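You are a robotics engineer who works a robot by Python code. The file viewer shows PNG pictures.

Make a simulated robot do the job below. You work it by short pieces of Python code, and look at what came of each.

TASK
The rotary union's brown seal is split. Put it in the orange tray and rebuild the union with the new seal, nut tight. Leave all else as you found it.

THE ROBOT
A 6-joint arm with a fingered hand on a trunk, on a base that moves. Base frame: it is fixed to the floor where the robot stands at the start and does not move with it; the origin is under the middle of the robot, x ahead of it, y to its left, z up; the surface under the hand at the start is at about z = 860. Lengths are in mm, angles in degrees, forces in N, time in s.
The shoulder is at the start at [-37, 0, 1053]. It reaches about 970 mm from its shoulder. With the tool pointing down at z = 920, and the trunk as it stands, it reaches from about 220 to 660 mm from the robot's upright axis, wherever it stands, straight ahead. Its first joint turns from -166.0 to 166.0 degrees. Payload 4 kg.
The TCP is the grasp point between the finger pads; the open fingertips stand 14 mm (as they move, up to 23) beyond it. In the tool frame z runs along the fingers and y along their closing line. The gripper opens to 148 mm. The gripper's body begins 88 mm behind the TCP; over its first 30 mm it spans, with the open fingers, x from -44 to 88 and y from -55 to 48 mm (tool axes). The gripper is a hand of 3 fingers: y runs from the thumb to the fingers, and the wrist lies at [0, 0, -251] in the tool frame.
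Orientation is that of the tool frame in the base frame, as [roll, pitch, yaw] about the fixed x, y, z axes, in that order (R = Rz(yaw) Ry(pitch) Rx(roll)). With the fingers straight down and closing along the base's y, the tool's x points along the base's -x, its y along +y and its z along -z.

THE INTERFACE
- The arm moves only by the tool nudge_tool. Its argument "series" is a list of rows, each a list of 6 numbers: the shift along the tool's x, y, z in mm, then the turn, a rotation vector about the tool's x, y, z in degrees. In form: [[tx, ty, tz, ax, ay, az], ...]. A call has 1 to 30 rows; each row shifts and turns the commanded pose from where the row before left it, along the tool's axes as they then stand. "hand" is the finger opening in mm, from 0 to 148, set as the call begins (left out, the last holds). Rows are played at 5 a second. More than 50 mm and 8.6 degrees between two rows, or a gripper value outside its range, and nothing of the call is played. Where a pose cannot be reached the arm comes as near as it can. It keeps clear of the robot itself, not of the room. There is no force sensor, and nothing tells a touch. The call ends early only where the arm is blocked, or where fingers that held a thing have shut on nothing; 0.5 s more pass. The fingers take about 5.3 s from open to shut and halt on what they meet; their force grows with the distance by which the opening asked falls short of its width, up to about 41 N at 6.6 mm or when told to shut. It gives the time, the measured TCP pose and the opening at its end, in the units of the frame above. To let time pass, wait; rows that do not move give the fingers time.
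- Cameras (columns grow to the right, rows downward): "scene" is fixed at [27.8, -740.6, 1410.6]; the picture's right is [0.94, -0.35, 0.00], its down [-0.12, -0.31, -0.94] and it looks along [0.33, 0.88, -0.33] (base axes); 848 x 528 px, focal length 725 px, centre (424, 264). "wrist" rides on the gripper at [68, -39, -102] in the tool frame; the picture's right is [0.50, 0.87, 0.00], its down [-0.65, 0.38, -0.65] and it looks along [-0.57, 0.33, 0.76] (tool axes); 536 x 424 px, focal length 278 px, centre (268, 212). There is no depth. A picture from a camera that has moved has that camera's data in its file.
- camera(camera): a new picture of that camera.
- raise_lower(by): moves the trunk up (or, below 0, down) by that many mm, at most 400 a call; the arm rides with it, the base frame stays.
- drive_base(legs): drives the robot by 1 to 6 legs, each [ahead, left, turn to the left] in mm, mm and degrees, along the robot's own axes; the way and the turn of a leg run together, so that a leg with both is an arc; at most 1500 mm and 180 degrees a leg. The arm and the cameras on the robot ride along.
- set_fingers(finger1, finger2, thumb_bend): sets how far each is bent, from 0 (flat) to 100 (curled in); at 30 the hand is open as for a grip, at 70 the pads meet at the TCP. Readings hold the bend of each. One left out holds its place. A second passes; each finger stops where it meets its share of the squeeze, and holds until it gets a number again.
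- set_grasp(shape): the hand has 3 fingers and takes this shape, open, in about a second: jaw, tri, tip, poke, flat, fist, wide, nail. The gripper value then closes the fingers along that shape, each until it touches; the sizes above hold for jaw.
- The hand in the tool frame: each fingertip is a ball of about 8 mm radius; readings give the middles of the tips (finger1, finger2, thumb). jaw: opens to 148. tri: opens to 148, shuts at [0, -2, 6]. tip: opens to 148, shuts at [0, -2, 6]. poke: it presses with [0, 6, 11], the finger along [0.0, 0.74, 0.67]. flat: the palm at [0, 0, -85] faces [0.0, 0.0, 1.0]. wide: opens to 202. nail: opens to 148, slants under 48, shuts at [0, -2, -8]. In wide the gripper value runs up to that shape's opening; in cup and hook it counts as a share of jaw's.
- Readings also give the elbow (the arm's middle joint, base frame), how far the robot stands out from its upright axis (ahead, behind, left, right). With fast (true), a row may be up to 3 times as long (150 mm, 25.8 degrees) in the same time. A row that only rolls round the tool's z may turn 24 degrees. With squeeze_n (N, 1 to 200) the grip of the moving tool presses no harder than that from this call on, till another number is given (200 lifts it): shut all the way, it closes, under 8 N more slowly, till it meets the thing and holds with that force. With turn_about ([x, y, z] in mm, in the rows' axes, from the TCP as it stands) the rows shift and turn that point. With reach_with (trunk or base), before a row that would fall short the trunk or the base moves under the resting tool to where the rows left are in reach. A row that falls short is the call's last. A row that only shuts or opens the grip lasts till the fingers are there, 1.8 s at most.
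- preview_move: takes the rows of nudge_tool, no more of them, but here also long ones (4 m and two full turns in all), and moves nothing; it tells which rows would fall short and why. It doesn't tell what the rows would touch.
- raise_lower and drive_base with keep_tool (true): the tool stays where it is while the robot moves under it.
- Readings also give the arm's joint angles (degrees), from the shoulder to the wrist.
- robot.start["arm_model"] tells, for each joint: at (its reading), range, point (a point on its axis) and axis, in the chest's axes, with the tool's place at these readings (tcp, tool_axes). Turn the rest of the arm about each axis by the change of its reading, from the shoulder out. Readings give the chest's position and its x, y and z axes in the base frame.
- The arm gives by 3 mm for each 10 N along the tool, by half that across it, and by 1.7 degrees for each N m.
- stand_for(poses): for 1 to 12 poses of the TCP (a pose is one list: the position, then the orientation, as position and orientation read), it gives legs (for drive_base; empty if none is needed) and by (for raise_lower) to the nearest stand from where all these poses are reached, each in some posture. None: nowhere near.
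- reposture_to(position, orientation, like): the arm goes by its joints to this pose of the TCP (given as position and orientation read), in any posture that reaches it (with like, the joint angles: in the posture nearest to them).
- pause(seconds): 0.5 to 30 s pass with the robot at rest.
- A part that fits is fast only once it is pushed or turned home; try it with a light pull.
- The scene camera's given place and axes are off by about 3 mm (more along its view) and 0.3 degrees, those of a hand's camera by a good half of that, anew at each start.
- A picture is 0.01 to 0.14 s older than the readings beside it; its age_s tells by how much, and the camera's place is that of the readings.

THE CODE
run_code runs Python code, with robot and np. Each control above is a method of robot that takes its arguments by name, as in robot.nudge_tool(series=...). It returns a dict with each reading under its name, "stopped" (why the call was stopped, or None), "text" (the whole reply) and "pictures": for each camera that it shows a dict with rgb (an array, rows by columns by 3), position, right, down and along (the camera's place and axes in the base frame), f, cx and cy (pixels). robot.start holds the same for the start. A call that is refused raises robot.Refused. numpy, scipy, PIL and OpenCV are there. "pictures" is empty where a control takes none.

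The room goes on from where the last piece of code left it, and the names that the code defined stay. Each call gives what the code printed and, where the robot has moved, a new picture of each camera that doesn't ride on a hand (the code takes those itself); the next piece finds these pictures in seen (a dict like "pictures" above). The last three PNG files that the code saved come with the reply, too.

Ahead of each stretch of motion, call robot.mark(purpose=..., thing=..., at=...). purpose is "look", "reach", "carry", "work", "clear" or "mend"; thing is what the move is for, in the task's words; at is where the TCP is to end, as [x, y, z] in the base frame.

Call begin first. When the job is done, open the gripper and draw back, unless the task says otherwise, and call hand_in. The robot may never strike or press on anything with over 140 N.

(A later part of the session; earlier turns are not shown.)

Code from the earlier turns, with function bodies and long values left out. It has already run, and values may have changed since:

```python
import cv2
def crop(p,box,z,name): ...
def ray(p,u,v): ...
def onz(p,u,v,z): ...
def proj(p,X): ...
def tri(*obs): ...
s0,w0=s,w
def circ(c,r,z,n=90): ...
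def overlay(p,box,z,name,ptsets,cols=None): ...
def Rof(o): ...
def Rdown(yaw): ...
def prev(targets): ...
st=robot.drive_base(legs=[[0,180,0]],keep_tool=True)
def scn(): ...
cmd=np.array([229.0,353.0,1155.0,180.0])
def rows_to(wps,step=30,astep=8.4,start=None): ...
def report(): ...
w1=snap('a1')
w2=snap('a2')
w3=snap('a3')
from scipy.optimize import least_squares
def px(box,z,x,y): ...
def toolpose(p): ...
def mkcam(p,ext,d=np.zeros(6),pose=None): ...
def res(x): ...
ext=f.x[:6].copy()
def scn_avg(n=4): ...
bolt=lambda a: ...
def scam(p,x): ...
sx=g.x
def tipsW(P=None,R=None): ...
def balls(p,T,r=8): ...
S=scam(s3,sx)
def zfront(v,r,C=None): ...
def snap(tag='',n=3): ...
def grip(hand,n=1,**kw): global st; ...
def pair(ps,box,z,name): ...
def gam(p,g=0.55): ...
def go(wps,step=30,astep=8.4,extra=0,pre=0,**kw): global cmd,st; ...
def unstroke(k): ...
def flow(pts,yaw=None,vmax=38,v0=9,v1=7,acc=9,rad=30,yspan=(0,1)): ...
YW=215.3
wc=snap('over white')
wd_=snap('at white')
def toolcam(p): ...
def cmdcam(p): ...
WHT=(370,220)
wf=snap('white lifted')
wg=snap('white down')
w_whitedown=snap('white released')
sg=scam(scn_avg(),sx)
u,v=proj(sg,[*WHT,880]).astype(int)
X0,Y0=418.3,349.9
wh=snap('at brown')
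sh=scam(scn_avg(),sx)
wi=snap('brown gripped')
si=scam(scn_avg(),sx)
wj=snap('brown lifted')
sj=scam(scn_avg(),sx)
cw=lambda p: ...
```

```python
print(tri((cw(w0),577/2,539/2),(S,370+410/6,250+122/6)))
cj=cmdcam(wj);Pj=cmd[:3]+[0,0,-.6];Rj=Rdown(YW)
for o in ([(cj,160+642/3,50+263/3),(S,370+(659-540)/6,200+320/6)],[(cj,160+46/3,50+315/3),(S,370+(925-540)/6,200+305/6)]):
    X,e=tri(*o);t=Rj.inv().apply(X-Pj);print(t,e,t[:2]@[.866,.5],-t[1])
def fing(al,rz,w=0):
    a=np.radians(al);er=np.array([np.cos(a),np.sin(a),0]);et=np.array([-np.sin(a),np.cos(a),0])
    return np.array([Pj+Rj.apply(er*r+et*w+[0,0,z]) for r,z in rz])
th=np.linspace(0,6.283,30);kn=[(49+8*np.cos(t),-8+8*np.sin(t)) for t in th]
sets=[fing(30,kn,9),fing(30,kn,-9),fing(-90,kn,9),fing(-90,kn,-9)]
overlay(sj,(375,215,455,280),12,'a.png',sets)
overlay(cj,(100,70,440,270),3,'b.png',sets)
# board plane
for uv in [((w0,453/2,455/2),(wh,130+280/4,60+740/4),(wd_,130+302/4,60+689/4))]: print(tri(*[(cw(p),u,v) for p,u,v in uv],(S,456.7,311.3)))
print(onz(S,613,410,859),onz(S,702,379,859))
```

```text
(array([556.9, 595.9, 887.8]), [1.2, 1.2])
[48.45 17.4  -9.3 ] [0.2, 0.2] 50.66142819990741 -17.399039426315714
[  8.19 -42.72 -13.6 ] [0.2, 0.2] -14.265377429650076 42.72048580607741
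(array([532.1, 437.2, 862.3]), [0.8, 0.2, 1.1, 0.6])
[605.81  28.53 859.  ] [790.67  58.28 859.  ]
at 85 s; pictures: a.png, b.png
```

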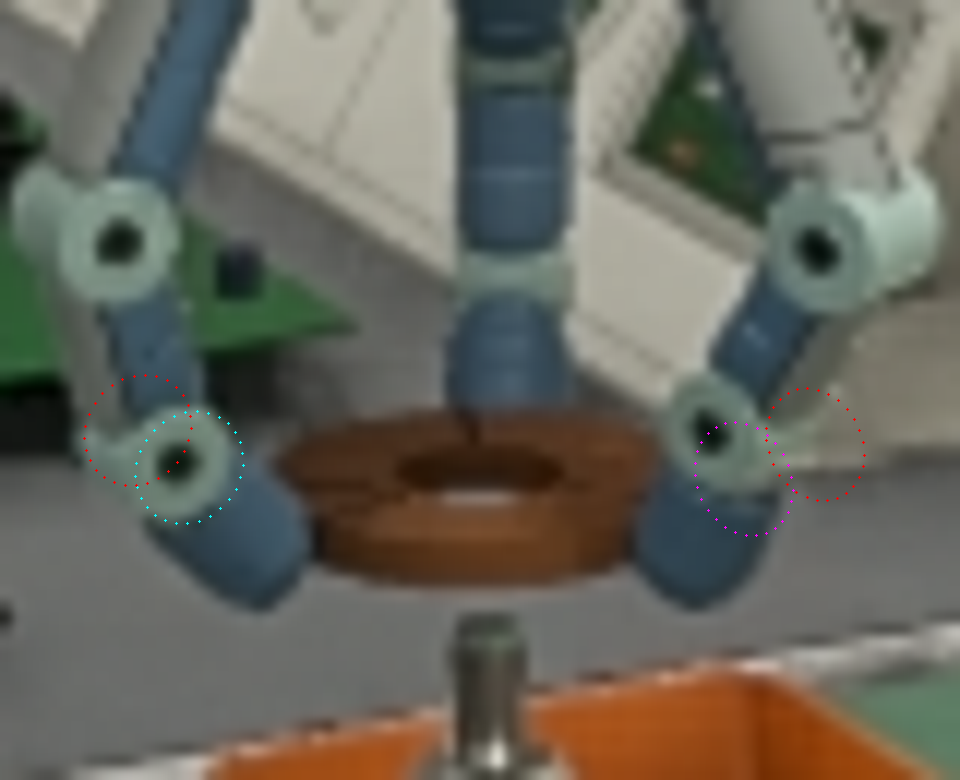

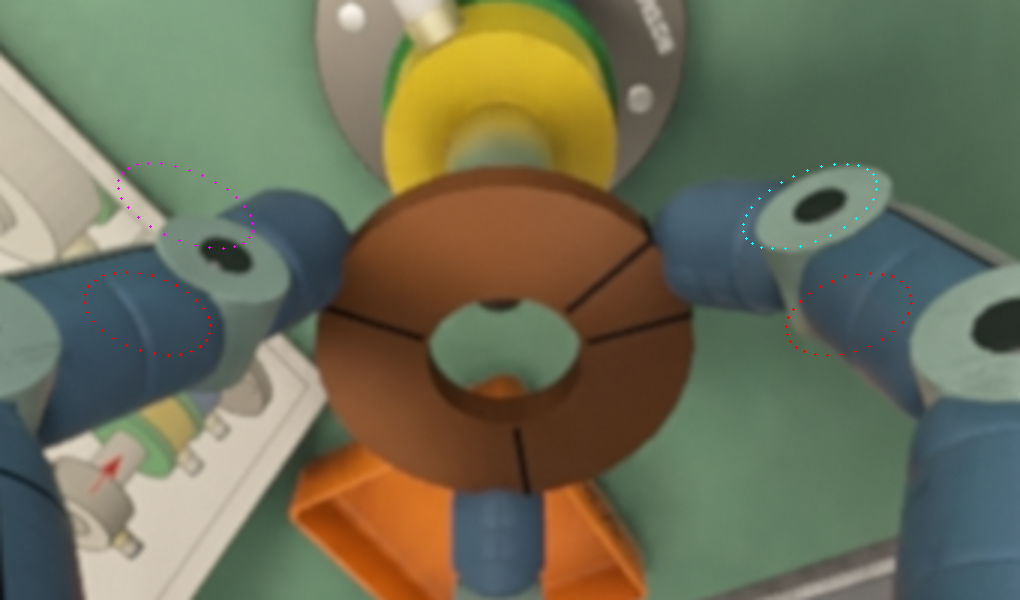

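```python
TR=(520.5,526)
robot.mark(purpose='carry',thing='brown seal to the orange tray',at=[*TR,887])
wp=flow([[455,420,1024],[*TR,975],[*TR,920]],rad=[40,30],v1=8)
print(robot.preview_move(series=rows_to(wp+[[*TR,887,YW]])[0])['text'])
go(wp)
wk=snap('over tray');sk=scam(scn_avg(),sx)
def poly(C,n=25): 
    C=np.array(C,float);return np.vstack([np.linspace(C[i],C[(i+1)%len(C)],n) for i in range(len(C))])
RIM=[[568.4,471.4,888],[556,595.8,888],[450.9,584.4,888],[464,460,888]]
overlay(cmdcam(wk),(0,0,536,424),2,'b.png',[poly(RIM)])
overlay(sk,(370,190,490,340),6,'a.png',[poly(RIM)])
```

```text
every row is in reach
fingertips at the last pose, as now bent (base frame): [[484.0, 523.0, 881.0], [535.0, 558.0, 882.0], [540.0, 498.0, 882.0]]
t 86.9 cmd [520.5 526.  920.  215.3] err [-0.4 -1.1  0.3] rot [0.16 0.12 0.4 ] w 55.6 j7 -90.7 stop None
at 87 s; pictures: scene, b.png, a.png
```

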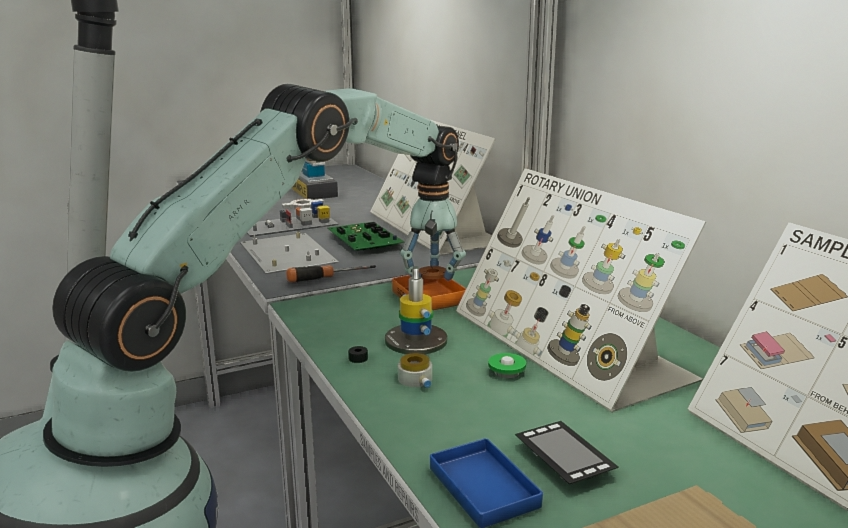

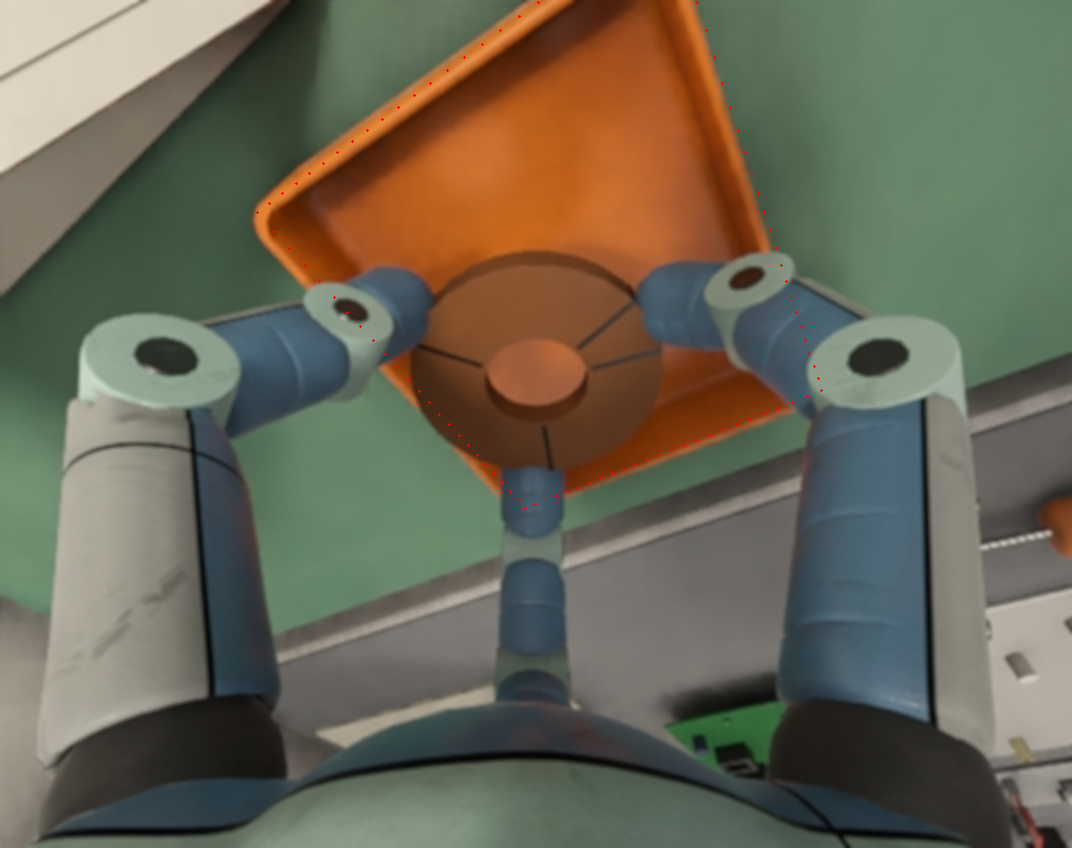

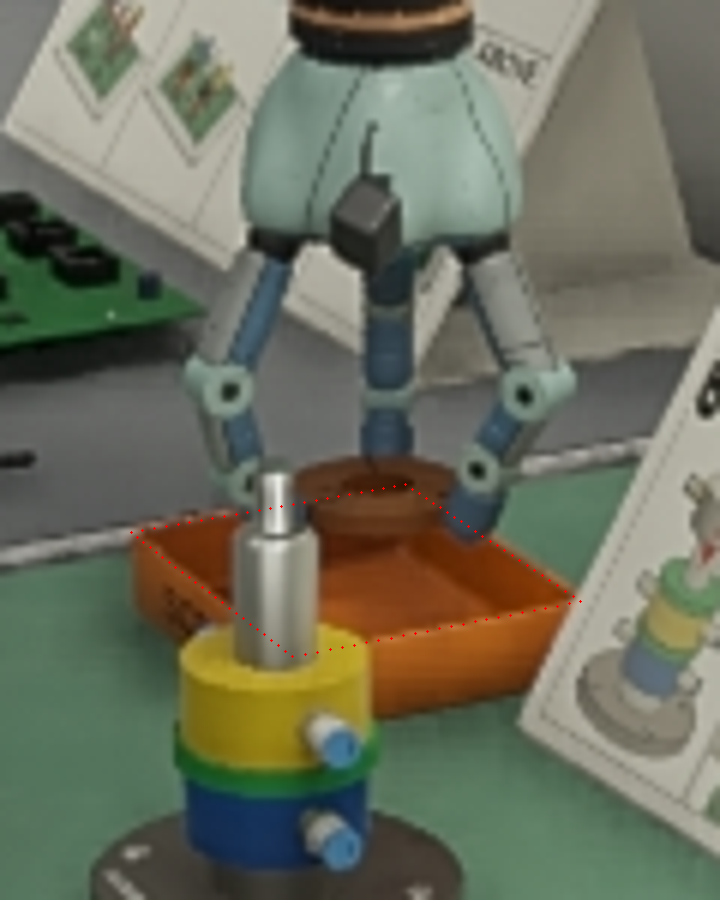

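```python
TR=(522,526)
go(flow([[*TR,910],[*TR,885]],vmax=12,v1=3,acc=4))
wl=snap('in tray');sl_=scam(scn_avg(),sx)
robot.mark(purpose='clear',thing='brown seal',at=[*TR,885])
grip(62)
wm=snap('brown released');sm=scam(scn_avg(),sx)
overlay(cmdcam(wm),(0,0,536,424),2,'b.png',[poly(RIM)])
pair([sl_,sm],(375,230,480,330),6,'a.png')
# new seal
G,e=tri((cw(w0),184/2,348/2),(cw(w1),558/2,453/2),(cw(w2),850/2,289/2),(S,370+826/6,250+655/6));print(G,e)
overlay(sm,(482,345,532,388),18,'c.png',[circ(G,29,G[2]-4),circ(G,29,G[2]-11),circ(G,9,G[2]),circ(G,22,859)])
```

```text
t 88.1 cmd [522.  526.  885.  215.3] err [-0.9 -1.1  0.2] rot [0.08 0.06 0.4 ] w 55.6 j7 -90.6 stop None
t 89.1 cmd [522.  526.  885.  215.3] err [-1.  -0.9  0.1] rot [0.08 0.06 0.4 ] w 61.1 j7 -90.6 stop None
[[33.5, 18.6, 6.1], [-32.6, 19.3, 6.1], [-0.2, -38.2, 6.8]]
[516.9 192.2 878.8] [2.7, 2.6, 1.9, 0.6]
at 89 s; pictures: scene, b.png, a.png, c.png
```

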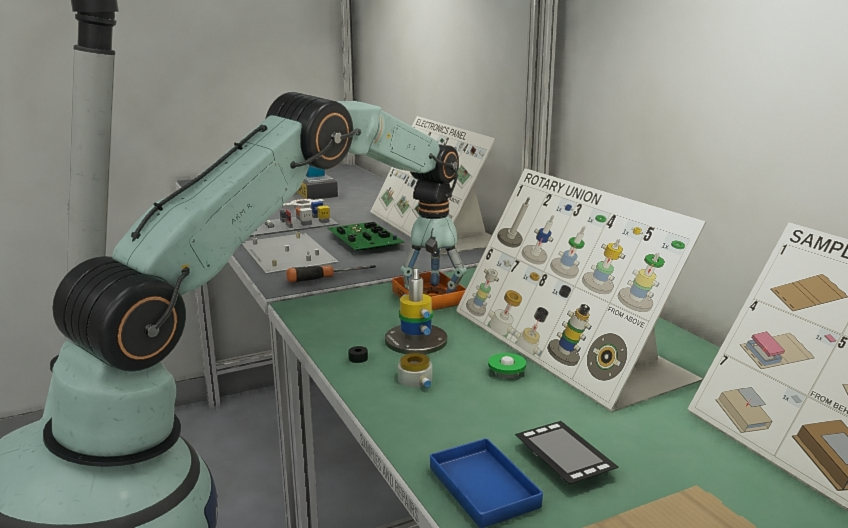

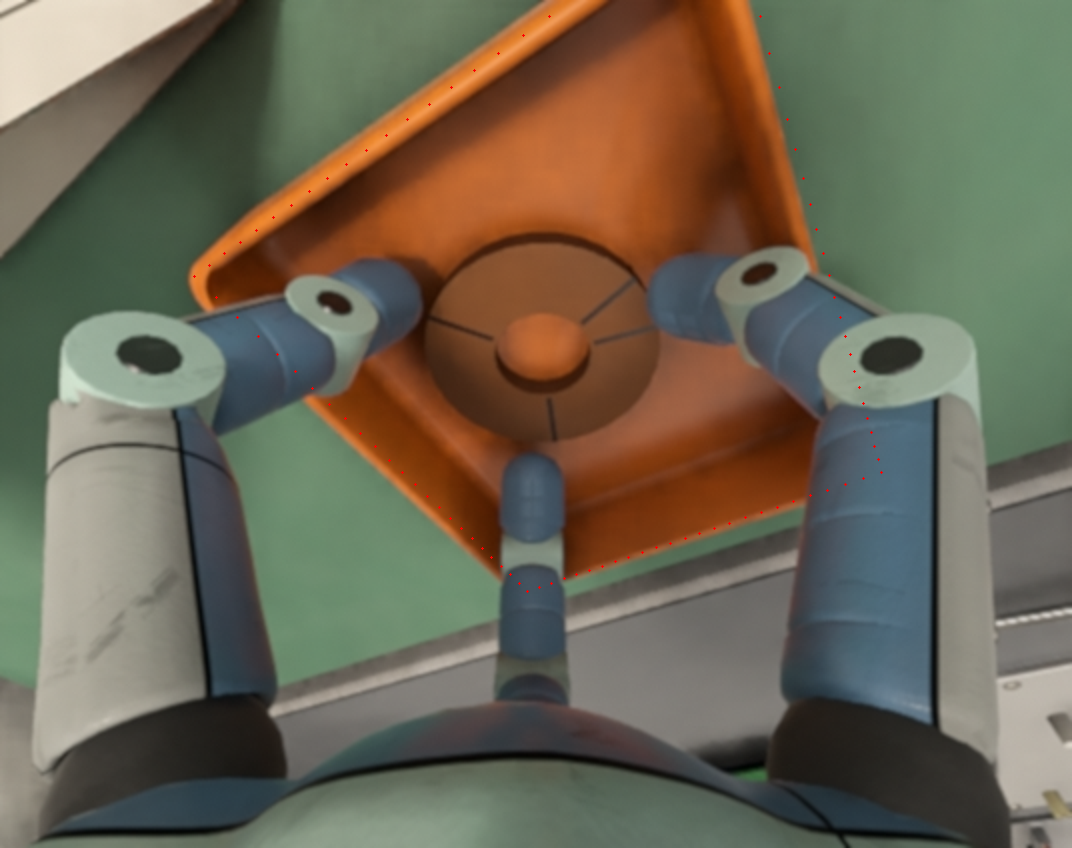

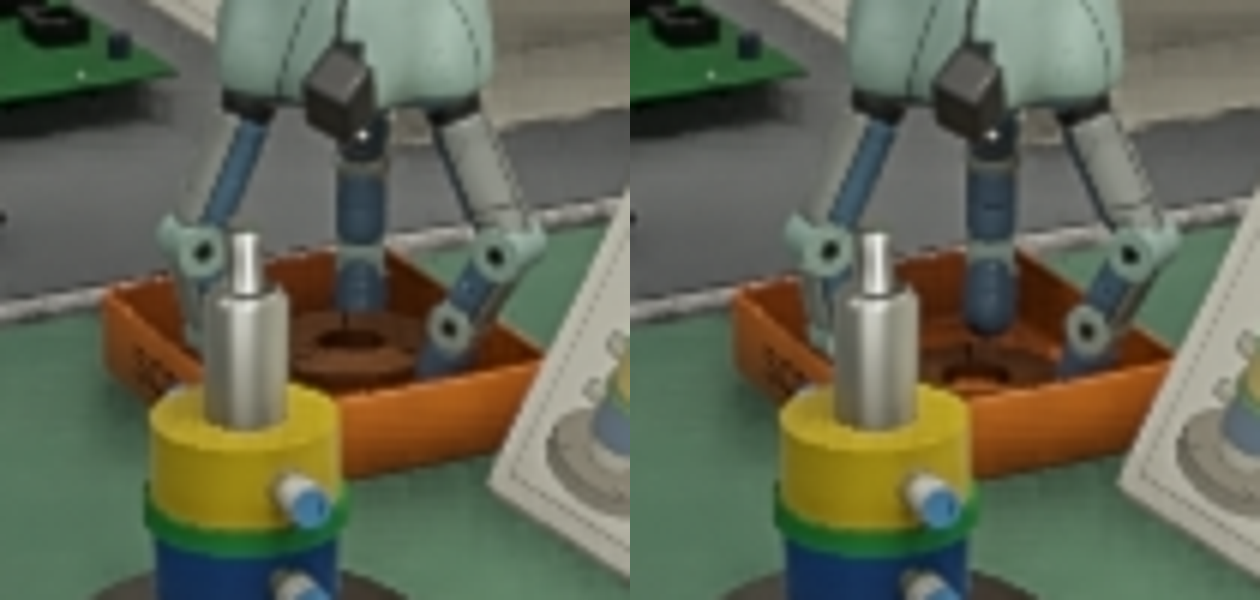

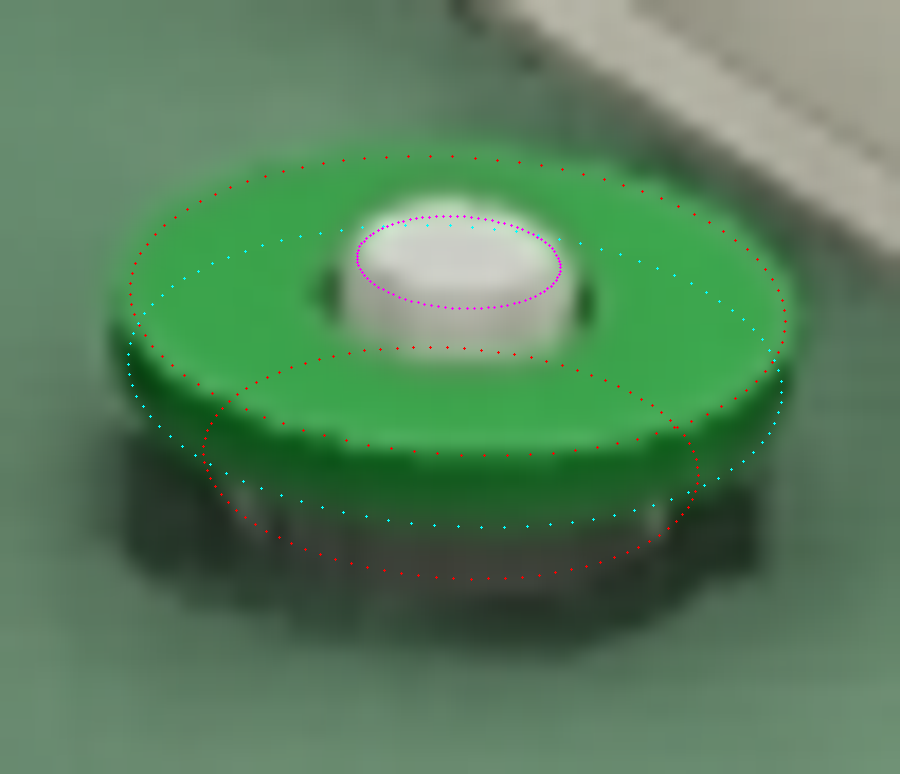

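```python
o,d=ray(S,523,168);n=np.array([-np.sin(np.radians(10.2)),np.cos(np.radians(10.2)),0]);top=o+d*((np.array([532,437,862])-o)@n)/(d@n);print('board top',top)
assert top[0]>610
robot.mark(purpose='reach',thing='new green seal',at=[516.5,192,879])
go(flow([[*TR,925],[508,480,1005],[505,260,1000],[516.5,192,950],[516.5,192,915]],rad=[15,50,60,15],v0=6,v1=7))
wn=snap('over green');sn=scam(scn_avg(),sx);print(st['fingertips'])
overlay(cmdcam(wn),(170,40,370,240),5,'b.png',[circ((516.5,192),29,875),circ((516.5,192),29,868.5),circ((516.5,192),9,880)])
overlay(sn,(460,270,560,390),7,'a.png',[balls(S,tipsW())])
```

```text
board top [ 676.05  462.92 1124.27]
t 92.6 cmd [516.5 192.  915.  215.3] err [-0.4 -0.5 -1.7] rot [0.16 0.12 0.4 ] w 62.2 j7 -124.1 stop None
[[33.5, 18.6, 6.1], [-33.6, 19.9, 5.8], [-0.2, -38.2, 6.8]]
at 93 s; pictures: scene, b.png, a.png
```

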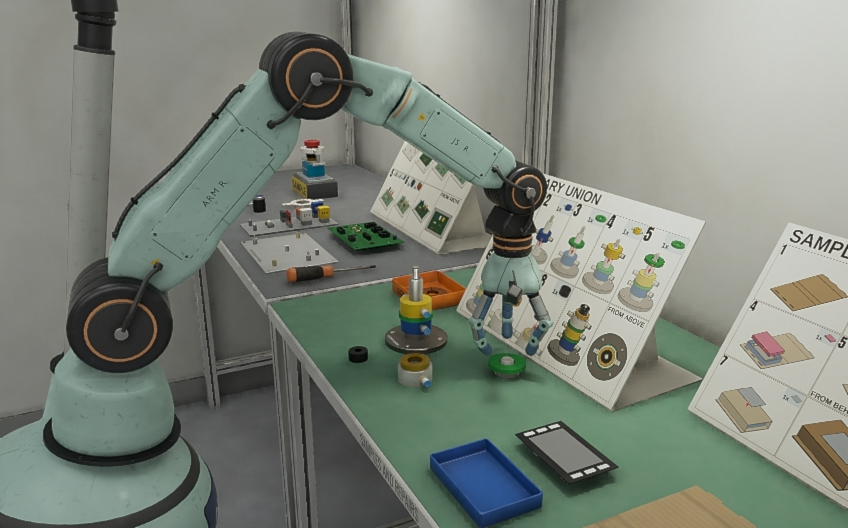

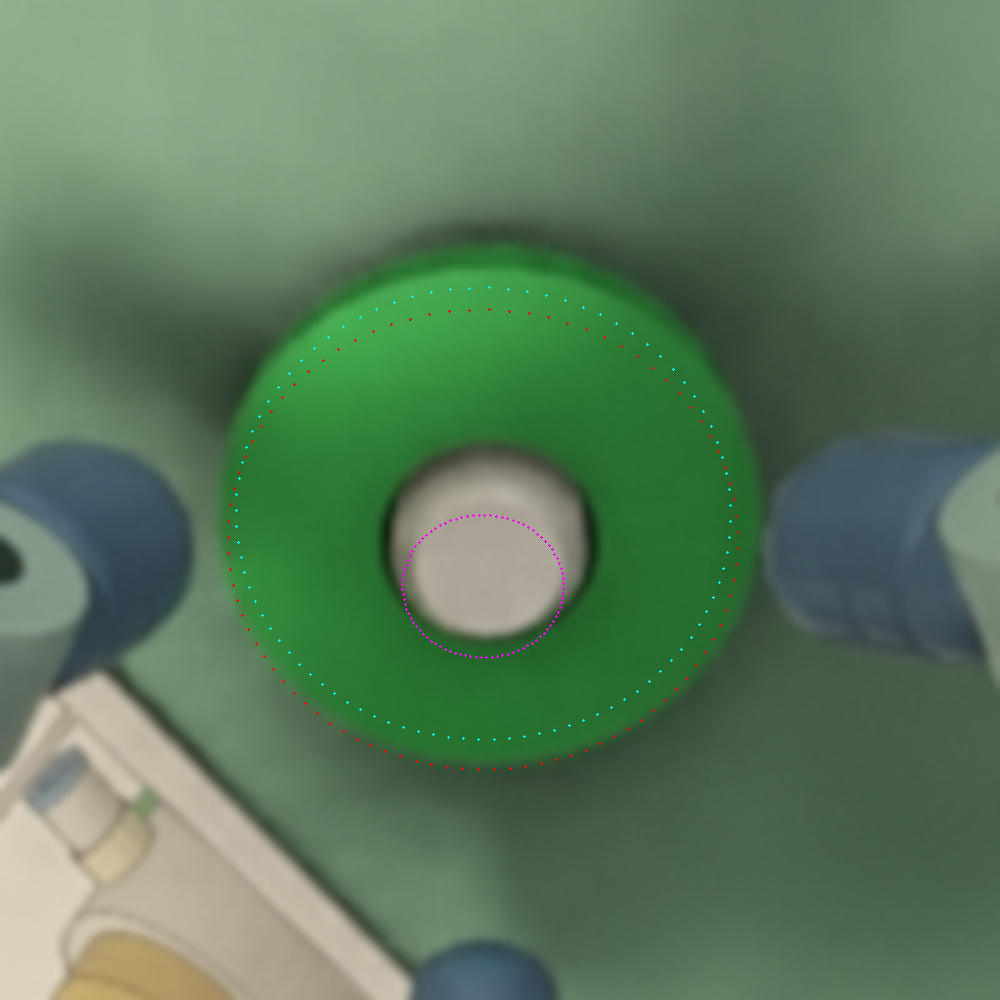

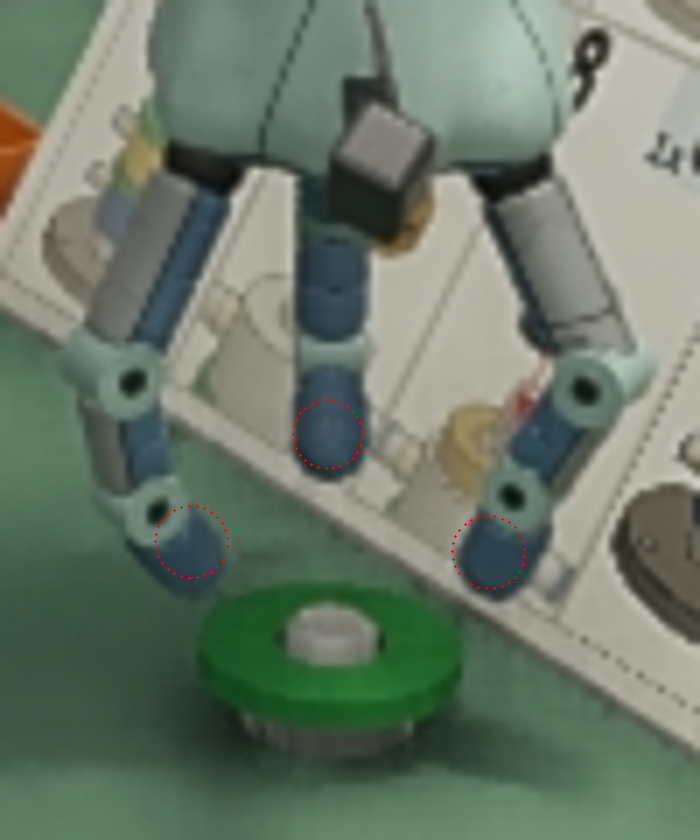

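```python
def extremes(p,c,r,z):
    uv=proj(p,circ(c,r,z,720));return np.array([uv[:,0].min(),uv[:,0].max(),uv[:,1].min(),uv[:,1].max()])
def E(box,z,l,r,t,b): return np.array([box[0]+l/z,box[0]+r/z,box[1]+t/z,box[1]+b/z])
cn=cmdcam(wn)
e1=E((170,40),5,219,762,267,767);e2=E((482,345),18,110,800,143,455)
for R_ in (29.5,30,30.5):
    g=least_squares(lambda x:extremes(cn,x[:2],R_,x[2])-e1,[516,190,876]);print(R_,g.x,g.fun)
g=least_squares(lambda x:np.r_[extremes(cn,x[:2],x[3],x[2])-e1,extremes(S,x[:2],x[3],x[2])-e2],[516,190,876,30]);print(g.x,g.fun)
GZ=g.x[2]
g2=least_squares(lambda x:extremes(cn,x[:2],x[2],GZ)[:3]-E((170,40),5,381,598,444,0)[:3],[516,190,12]);print('bore',g2.x)
# brown seal as held, for comparison
cj=cmdcam(wj);eb=E((160,50),3,137,514,246,553)
for R_ in (29.5,30,30.5):
    g3=least_squares(lambda x:extremes(cj,x[:2],R_,x[2])-eb,[418,350,1018]);print(R_,g3.x-wj['cmd'][:3],g3.fun)
```

```text
29.5 [513.54 187.52 880.53] [-0.26  0.26  0.26 -0.33]
30 [514.06 188.64 878.21] [-0.26  0.26  0.26 -0.33]
30.5 [514.58 189.77 875.88] [-0.26  0.26  0.26 -0.33]
[514.27 188.96 877.52  30.16] [-0.41  0.18  0.24 -0.3  -0.18 -0.49  0.    0.03]
bore [514.25 188.8   12.06]
29.5 [-0.91  0.42 -4.15] [ 0.05 -0.05 -0.05  0.07]
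30 [-0.36  1.63 -5.96] [ 0.05 -0.05 -0.05  0.07]
30.5 [ 0.19  2.84 -7.77] [ 0.05 -0.05 -0.05  0.07]
at 93 s; pictures: none, as the robot has not moved
```

```python
g4=least_squares(lambda x:np.r_[extremes(cj,x[:2],x[3],x[2])-eb,(extremes(S,x[:2],x[3],x[2])-E((375,215),12,0,0,408,540))[2:]],[418,350,1018,30]);print(g4.x-np.r_[wj['cmd'][:3],0],g4.fun)
GS=(514.3,188.6)
robot.mark(purpose='reach',thing='new green seal',at=[*GS,881.8])
go(flow([[*GS,903],[*GS,881.8]],v0=4,vmax=9,v1=4,acc=3),hand=74)
wo=snap('at green');so_=scam(scn_avg(),sx);print(st['fingertips'])
ref=[circ((0,0),29.8,4.2)]
overlay(toolcam(wo),(130,60,400,330),4,'b.png',[circ((0,0),29,2.8),circ((0,0),29,10.2)])
overlay(so_,(460,290,560,400),7,'a.png',[balls(S,tipsW())])
```

```text
[-1.25 -0.32 -3.05 29.19] [ 0.05 -0.05 -0.05  0.07 -0.06  0.05]
t 93.8 cmd [514.3 188.6 881.8 215.3] err [ 0.7  1.8 -1.2] rot [0.16 0.12 0.4 ] w 74.4 j7 -124.4 stop None
[[38.9, 21.3, 6.9], [-39.1, 22.0, 5.5], [-0.6, -45.3, 5.8]]
at 94 s; pictures: scene, b.png, a.png
```

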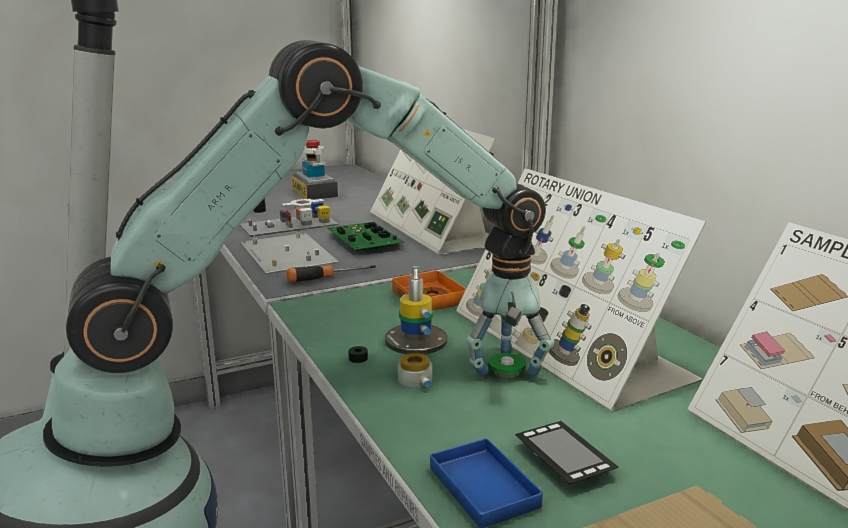

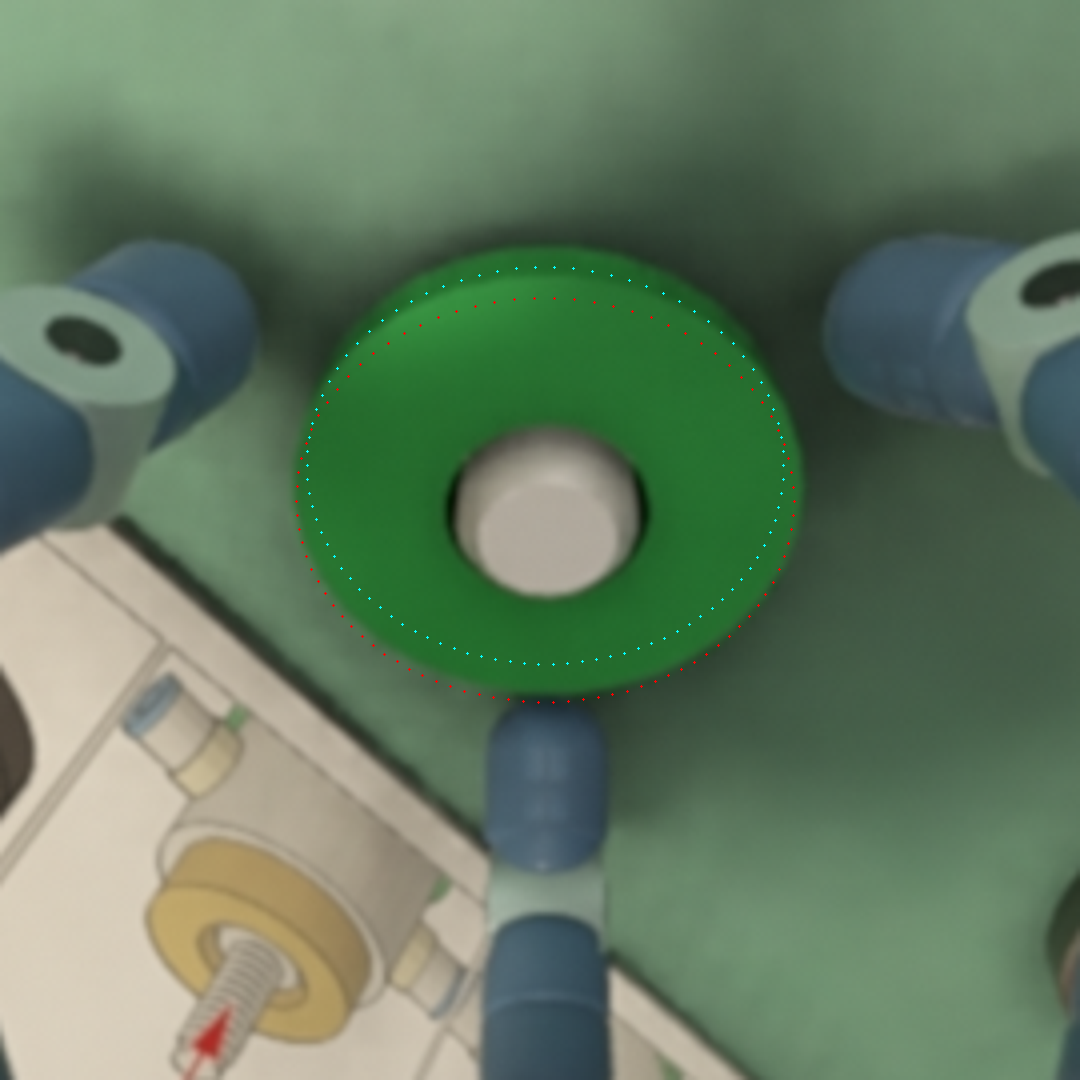

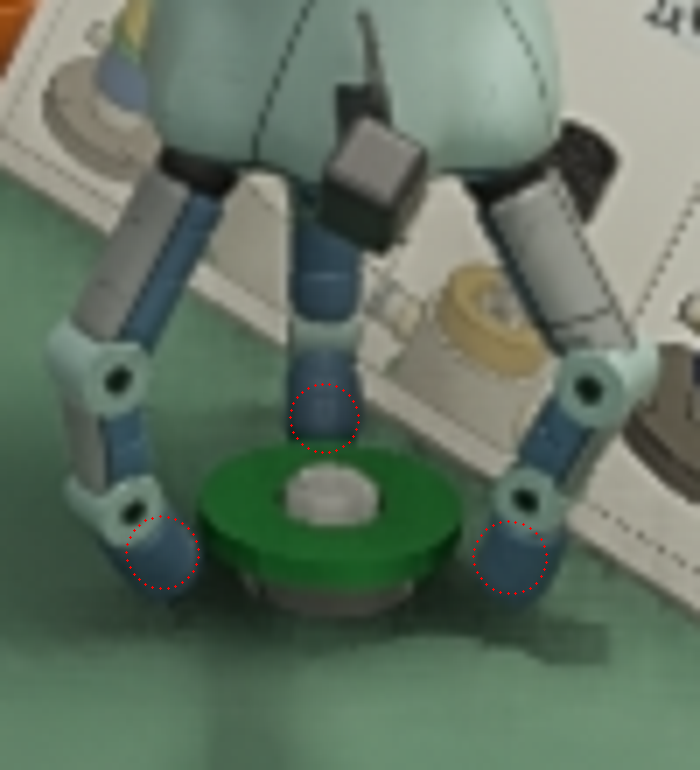

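```python
co=cmdcam(wo);eo=E((130,60),4,294,805,275,694)
for R_ in (29.2,29.5,30):
    g3=least_squares(lambda x:extremes(co,x[:2],R_,x[2])-eo,[514,188,877]);print(R_,g3.x-wo['cmd'][:3],g3.fun)
GS=(513.6,187.6)
go([[*GS,881.8,YW]],hand=0,squeeze_n=18,extra=5)
wp_=snap('green gripped');print(st['fingertips'])
robot.mark(purpose='carry',thing='new green seal',at=[X0,Y0,948])
go(flow([[*GS,910]],v0=4,vmax=12,v1=9,acc=4))
wq=snap('green lifted');sq=scam(scn_avg(),sx);print(st['fingertips'])
pair([wj,wp_,wq],(190,110,345,260),3,'b.png')
overlay(sq,(460,280,560,400),7,'a.png',[])
```

```text
29.2 [-1.57 -2.25 -1.85] [ 0.02 -0.02 -0.02  0.02]
29.5 [-1.24 -1.54 -2.93] [ 0.02 -0.02 -0.02  0.02]
30 [-0.7  -0.36 -4.71] [ 0.02 -0.02 -0.02  0.02]
t 95.3 cmd [513.6 187.6 881.8 215.3] err [ 0.9  1.2 -0.5] rot [0.08 0.06 0.4 ] w 55.8 j7 -124.6 stop None
[[31.4, 16.9, 5.9], [-32.3, 16.7, 5.2], [-0.4, -34.4, 4.4]]
t 96.6 cmd [513.6 187.6 910.  215.3] err [ 0.5 -0.1 -0.9] rot [ 0.14 -0.02  0.4 ] w 56.0 j7 -124.5 stop None
[[31.3, 18.7, 6.5], [-30.3, 18.2, 5.3], [-0.4, -34.4, 4.4]]
at 97 s; pictures: scene, b.png, a.png
```

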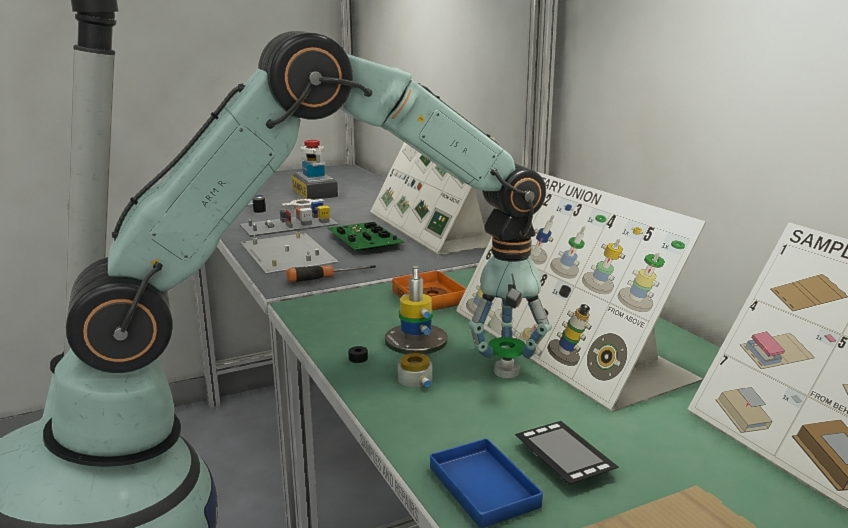

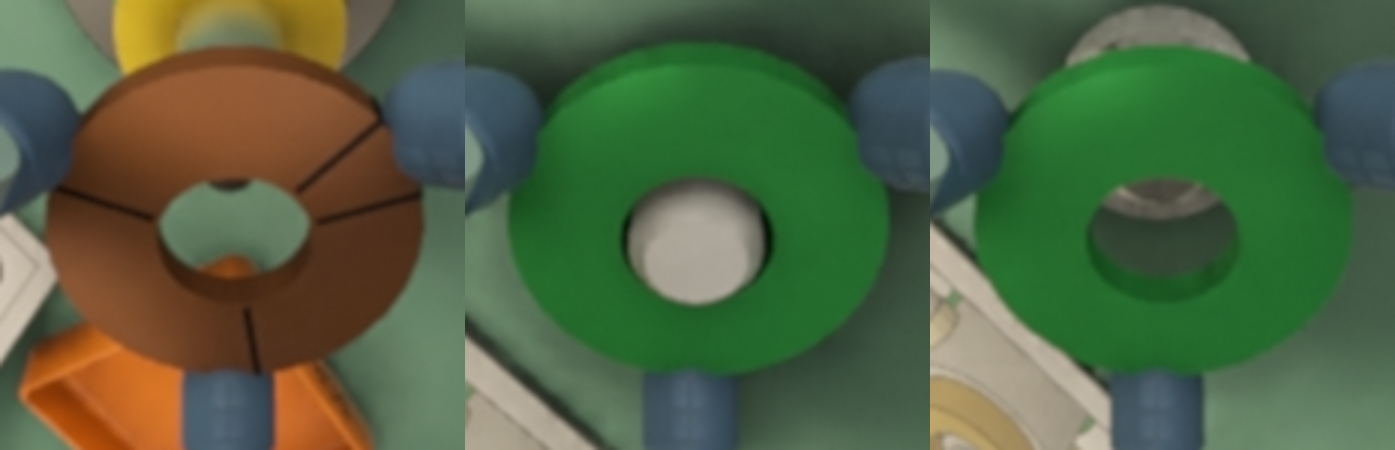

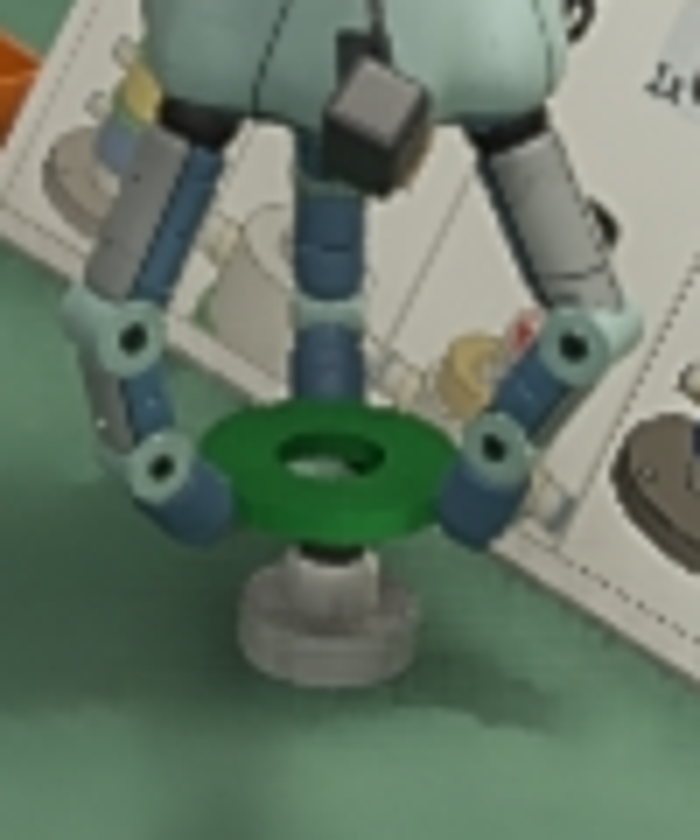

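```python
X0,Y0=418.3,349.9
go(flow([[510,195,960],[462,275,1036],[X0,Y0,1036],[X0,Y0,1022]],rad=[25,45,8],v0=10,v1=5))
wr=snap('green over stud');sr=scam(scn_avg(),sx)
pair([wj,wr],(190,30,345,260),4,'b.png')
pair([sj,sr],(380,215,455,345),7,'a.png')
def shift(a,b,box):
    g=lambda p:cv2.cvtColor(p['rgb'],cv2.COLOR_RGB2GRAY).astype(np.float32)[box[1]:box[3],box[0]:box[2]]
    M=np.eye(2,3,dtype=np.float32);cc,M=cv2.findTransformECC(g(a),g(b),M,cv2.MOTION_TRANSLATION,(3,100,1e-6),None,3);return M[:,2],cc
print(shift(wj,wr,(200,35,335,120)))
```

```text
t 98.9 cmd [ 418.3  349.9 1022.   215.3] err [-1.  -0.2 -1.9] rot [0.08 0.06 0.4 ] w 56.0 j7 -101.2 stop None
(array([-1.26,  1.09], dtype=float32), 0.993680017490109)
at 99 s; pictures: scene, b.png, a.png
```

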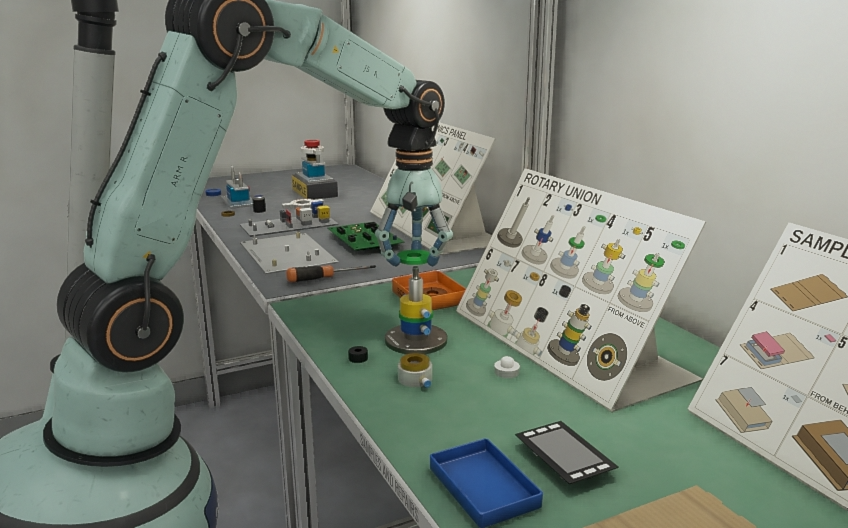

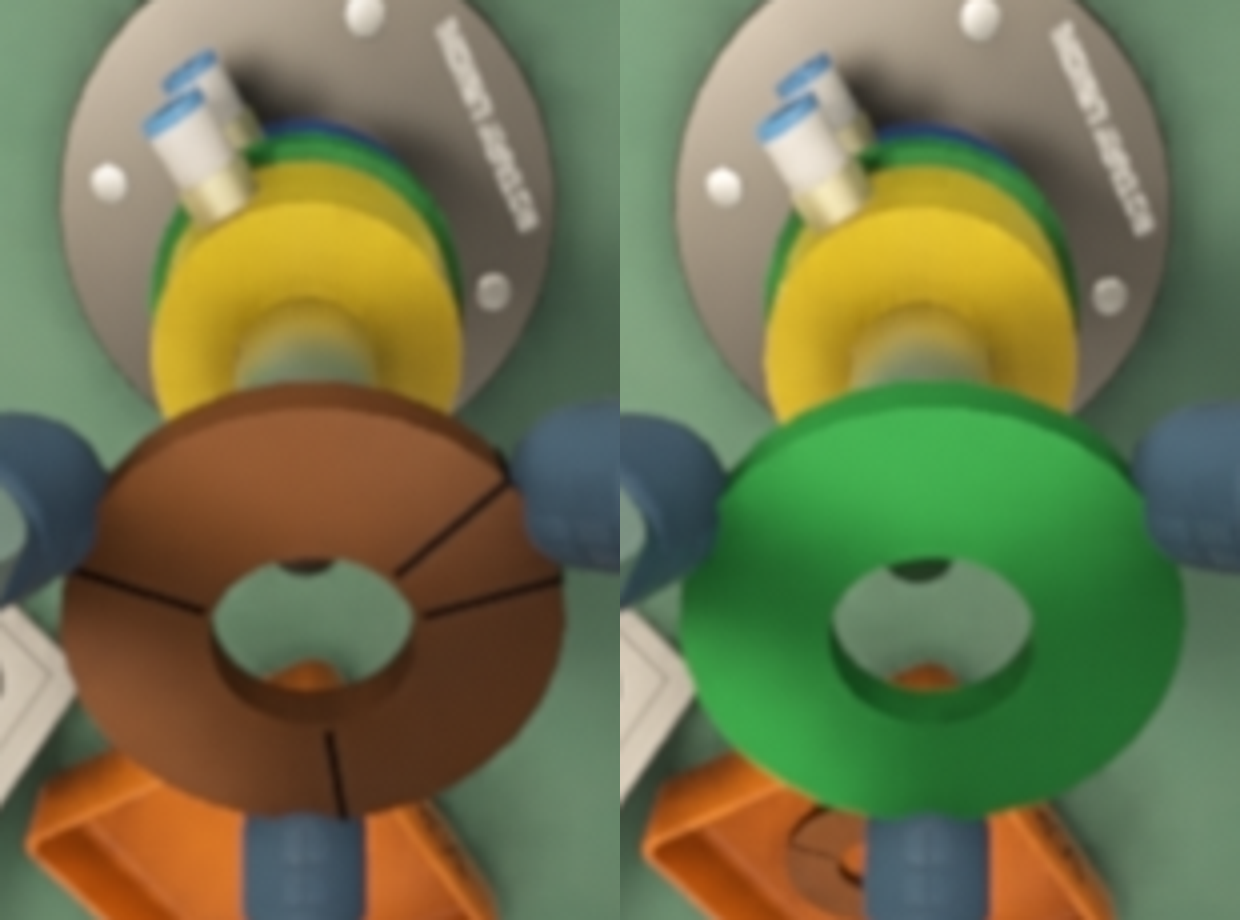

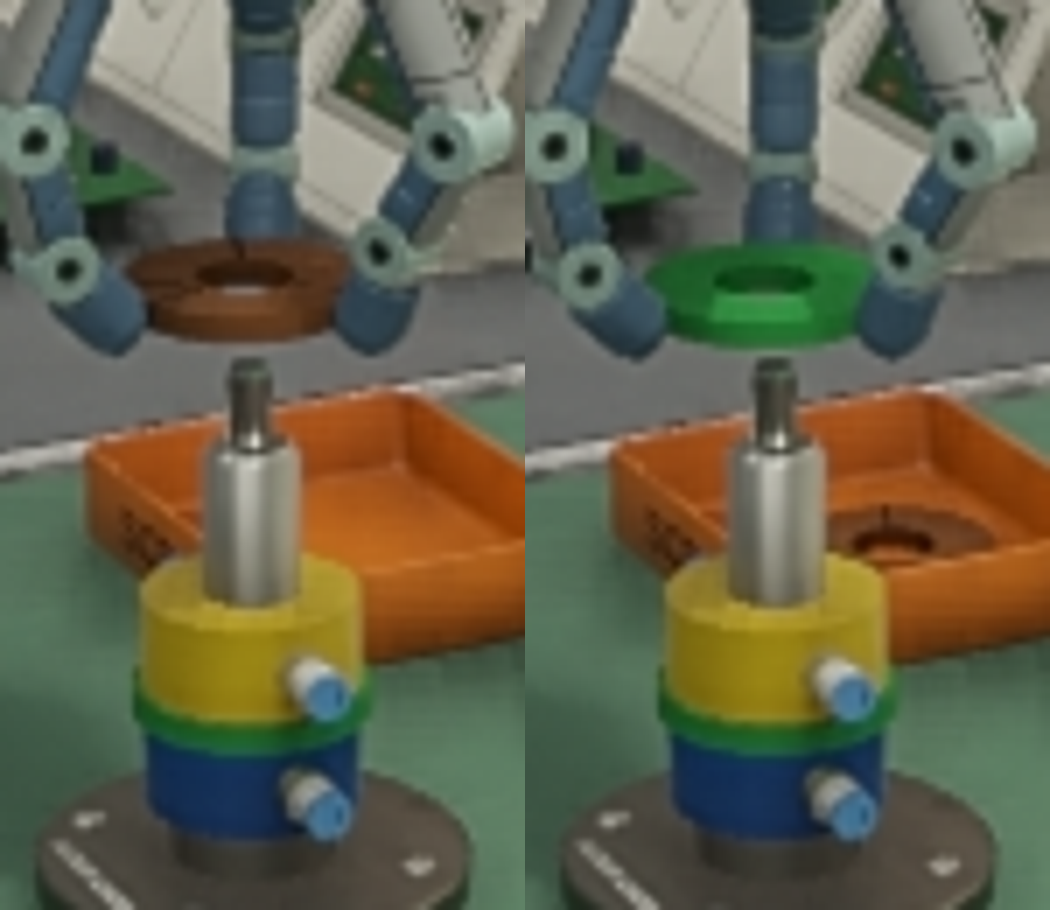

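```python
go(flow([[419.4,349.5,1010],[419.4,349.5,990]],v0=6,vmax=10,v1=4,acc=3))
ws=snap('green at shoulder');ss=scam(scn_avg(),sx)
pair([ws],(195,90,340,260),6,'b.png')
pair([ss],(385,240,450,310),12,'a.png')
```

```text
t 100.4 cmd [419.4 349.5 990.  215.3] err [ 0.2 -1.  -0.6] rot [0.16 0.12 0.4 ] w 56.0 j7 -101.3 stop None
at 100 s; pictures: scene, b.png, a.png
```

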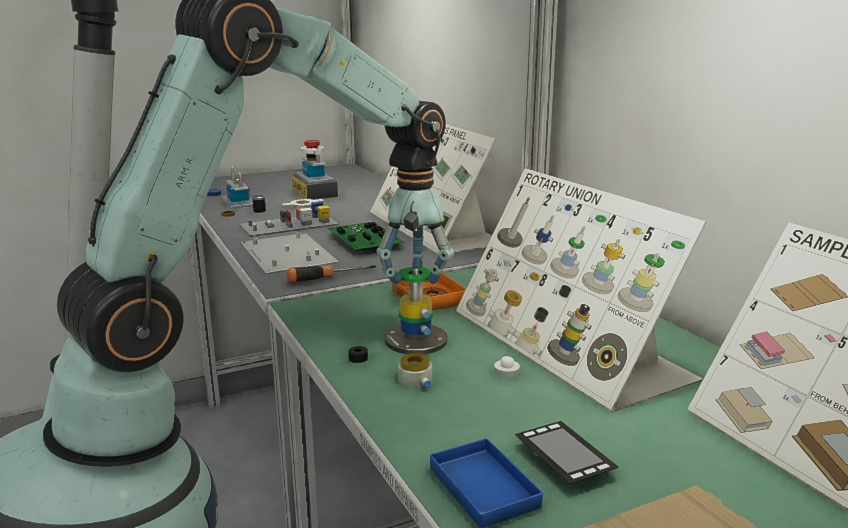

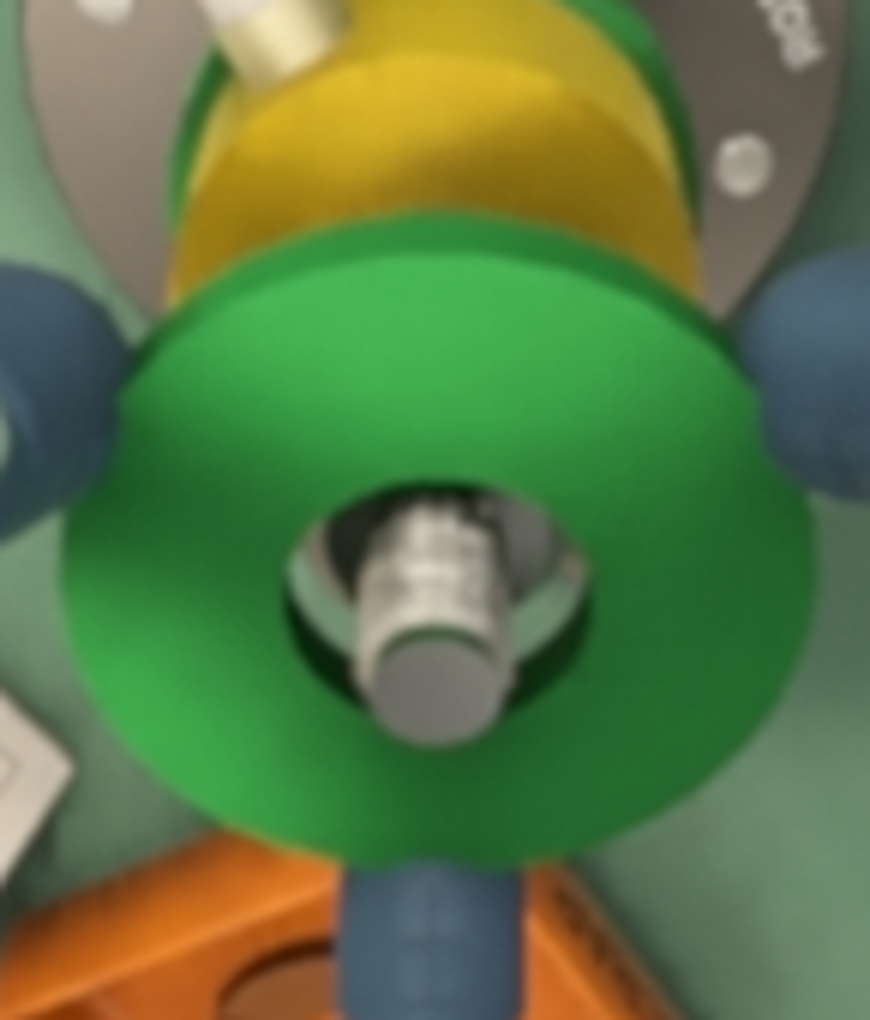

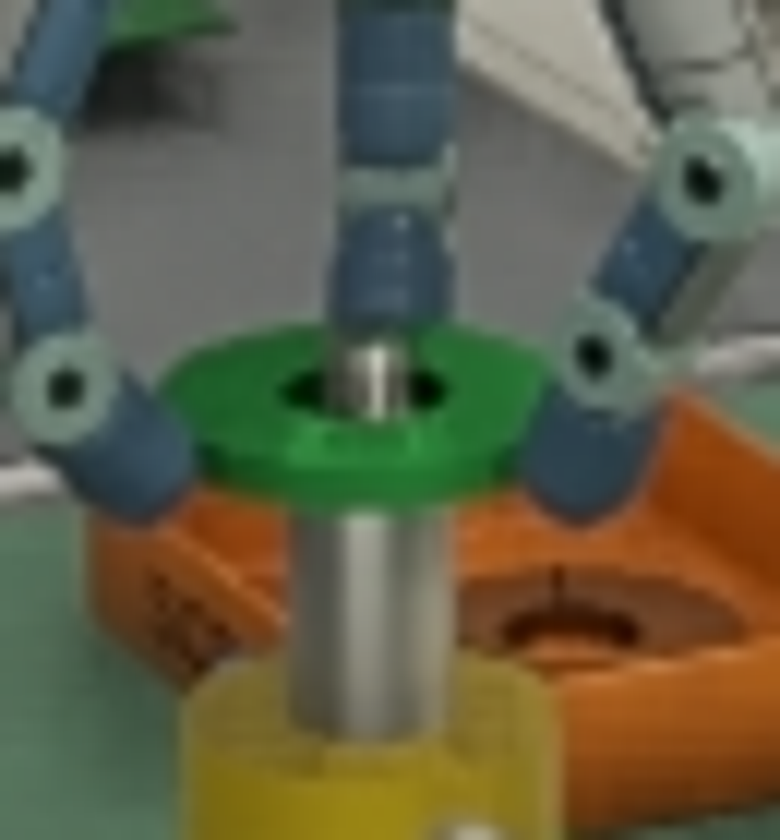

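```python
def studoff(p,u,v): return onz(cmdcam(p),u,v,996.3)[:2]-p['cmd'][:2]
a=studoff(ws,195+437/6,90+692/6);b=studoff(wi,160+319/3,50+697/3);print(a,b)
assert np.linalg.norm(a-b)<1.3
X1,Y1=np.array([419.4,349.5])+0.6*(a-b)
go([[X1,Y1,976,YW,3.5]])
wt=snap('green entering');st_=scam(scn_avg(),sx);print(st['fingertips'])
pair([ws,wt],(195,90,340,260),4,'b.png')
pair([st_],(385,240,450,320),10,'a.png')
```

```text
[-0.46  0.68] [-0.76 -1.08]
Traceback (most recent call last):
  File "code40", line 3, in <module>
    assert np.linalg.norm(a-b)<1.3
           ^^^^^^^^^^^^^^^^^^^^^^^
AssertionError
at 100 s; pictures: none, as the robot has not moved
```

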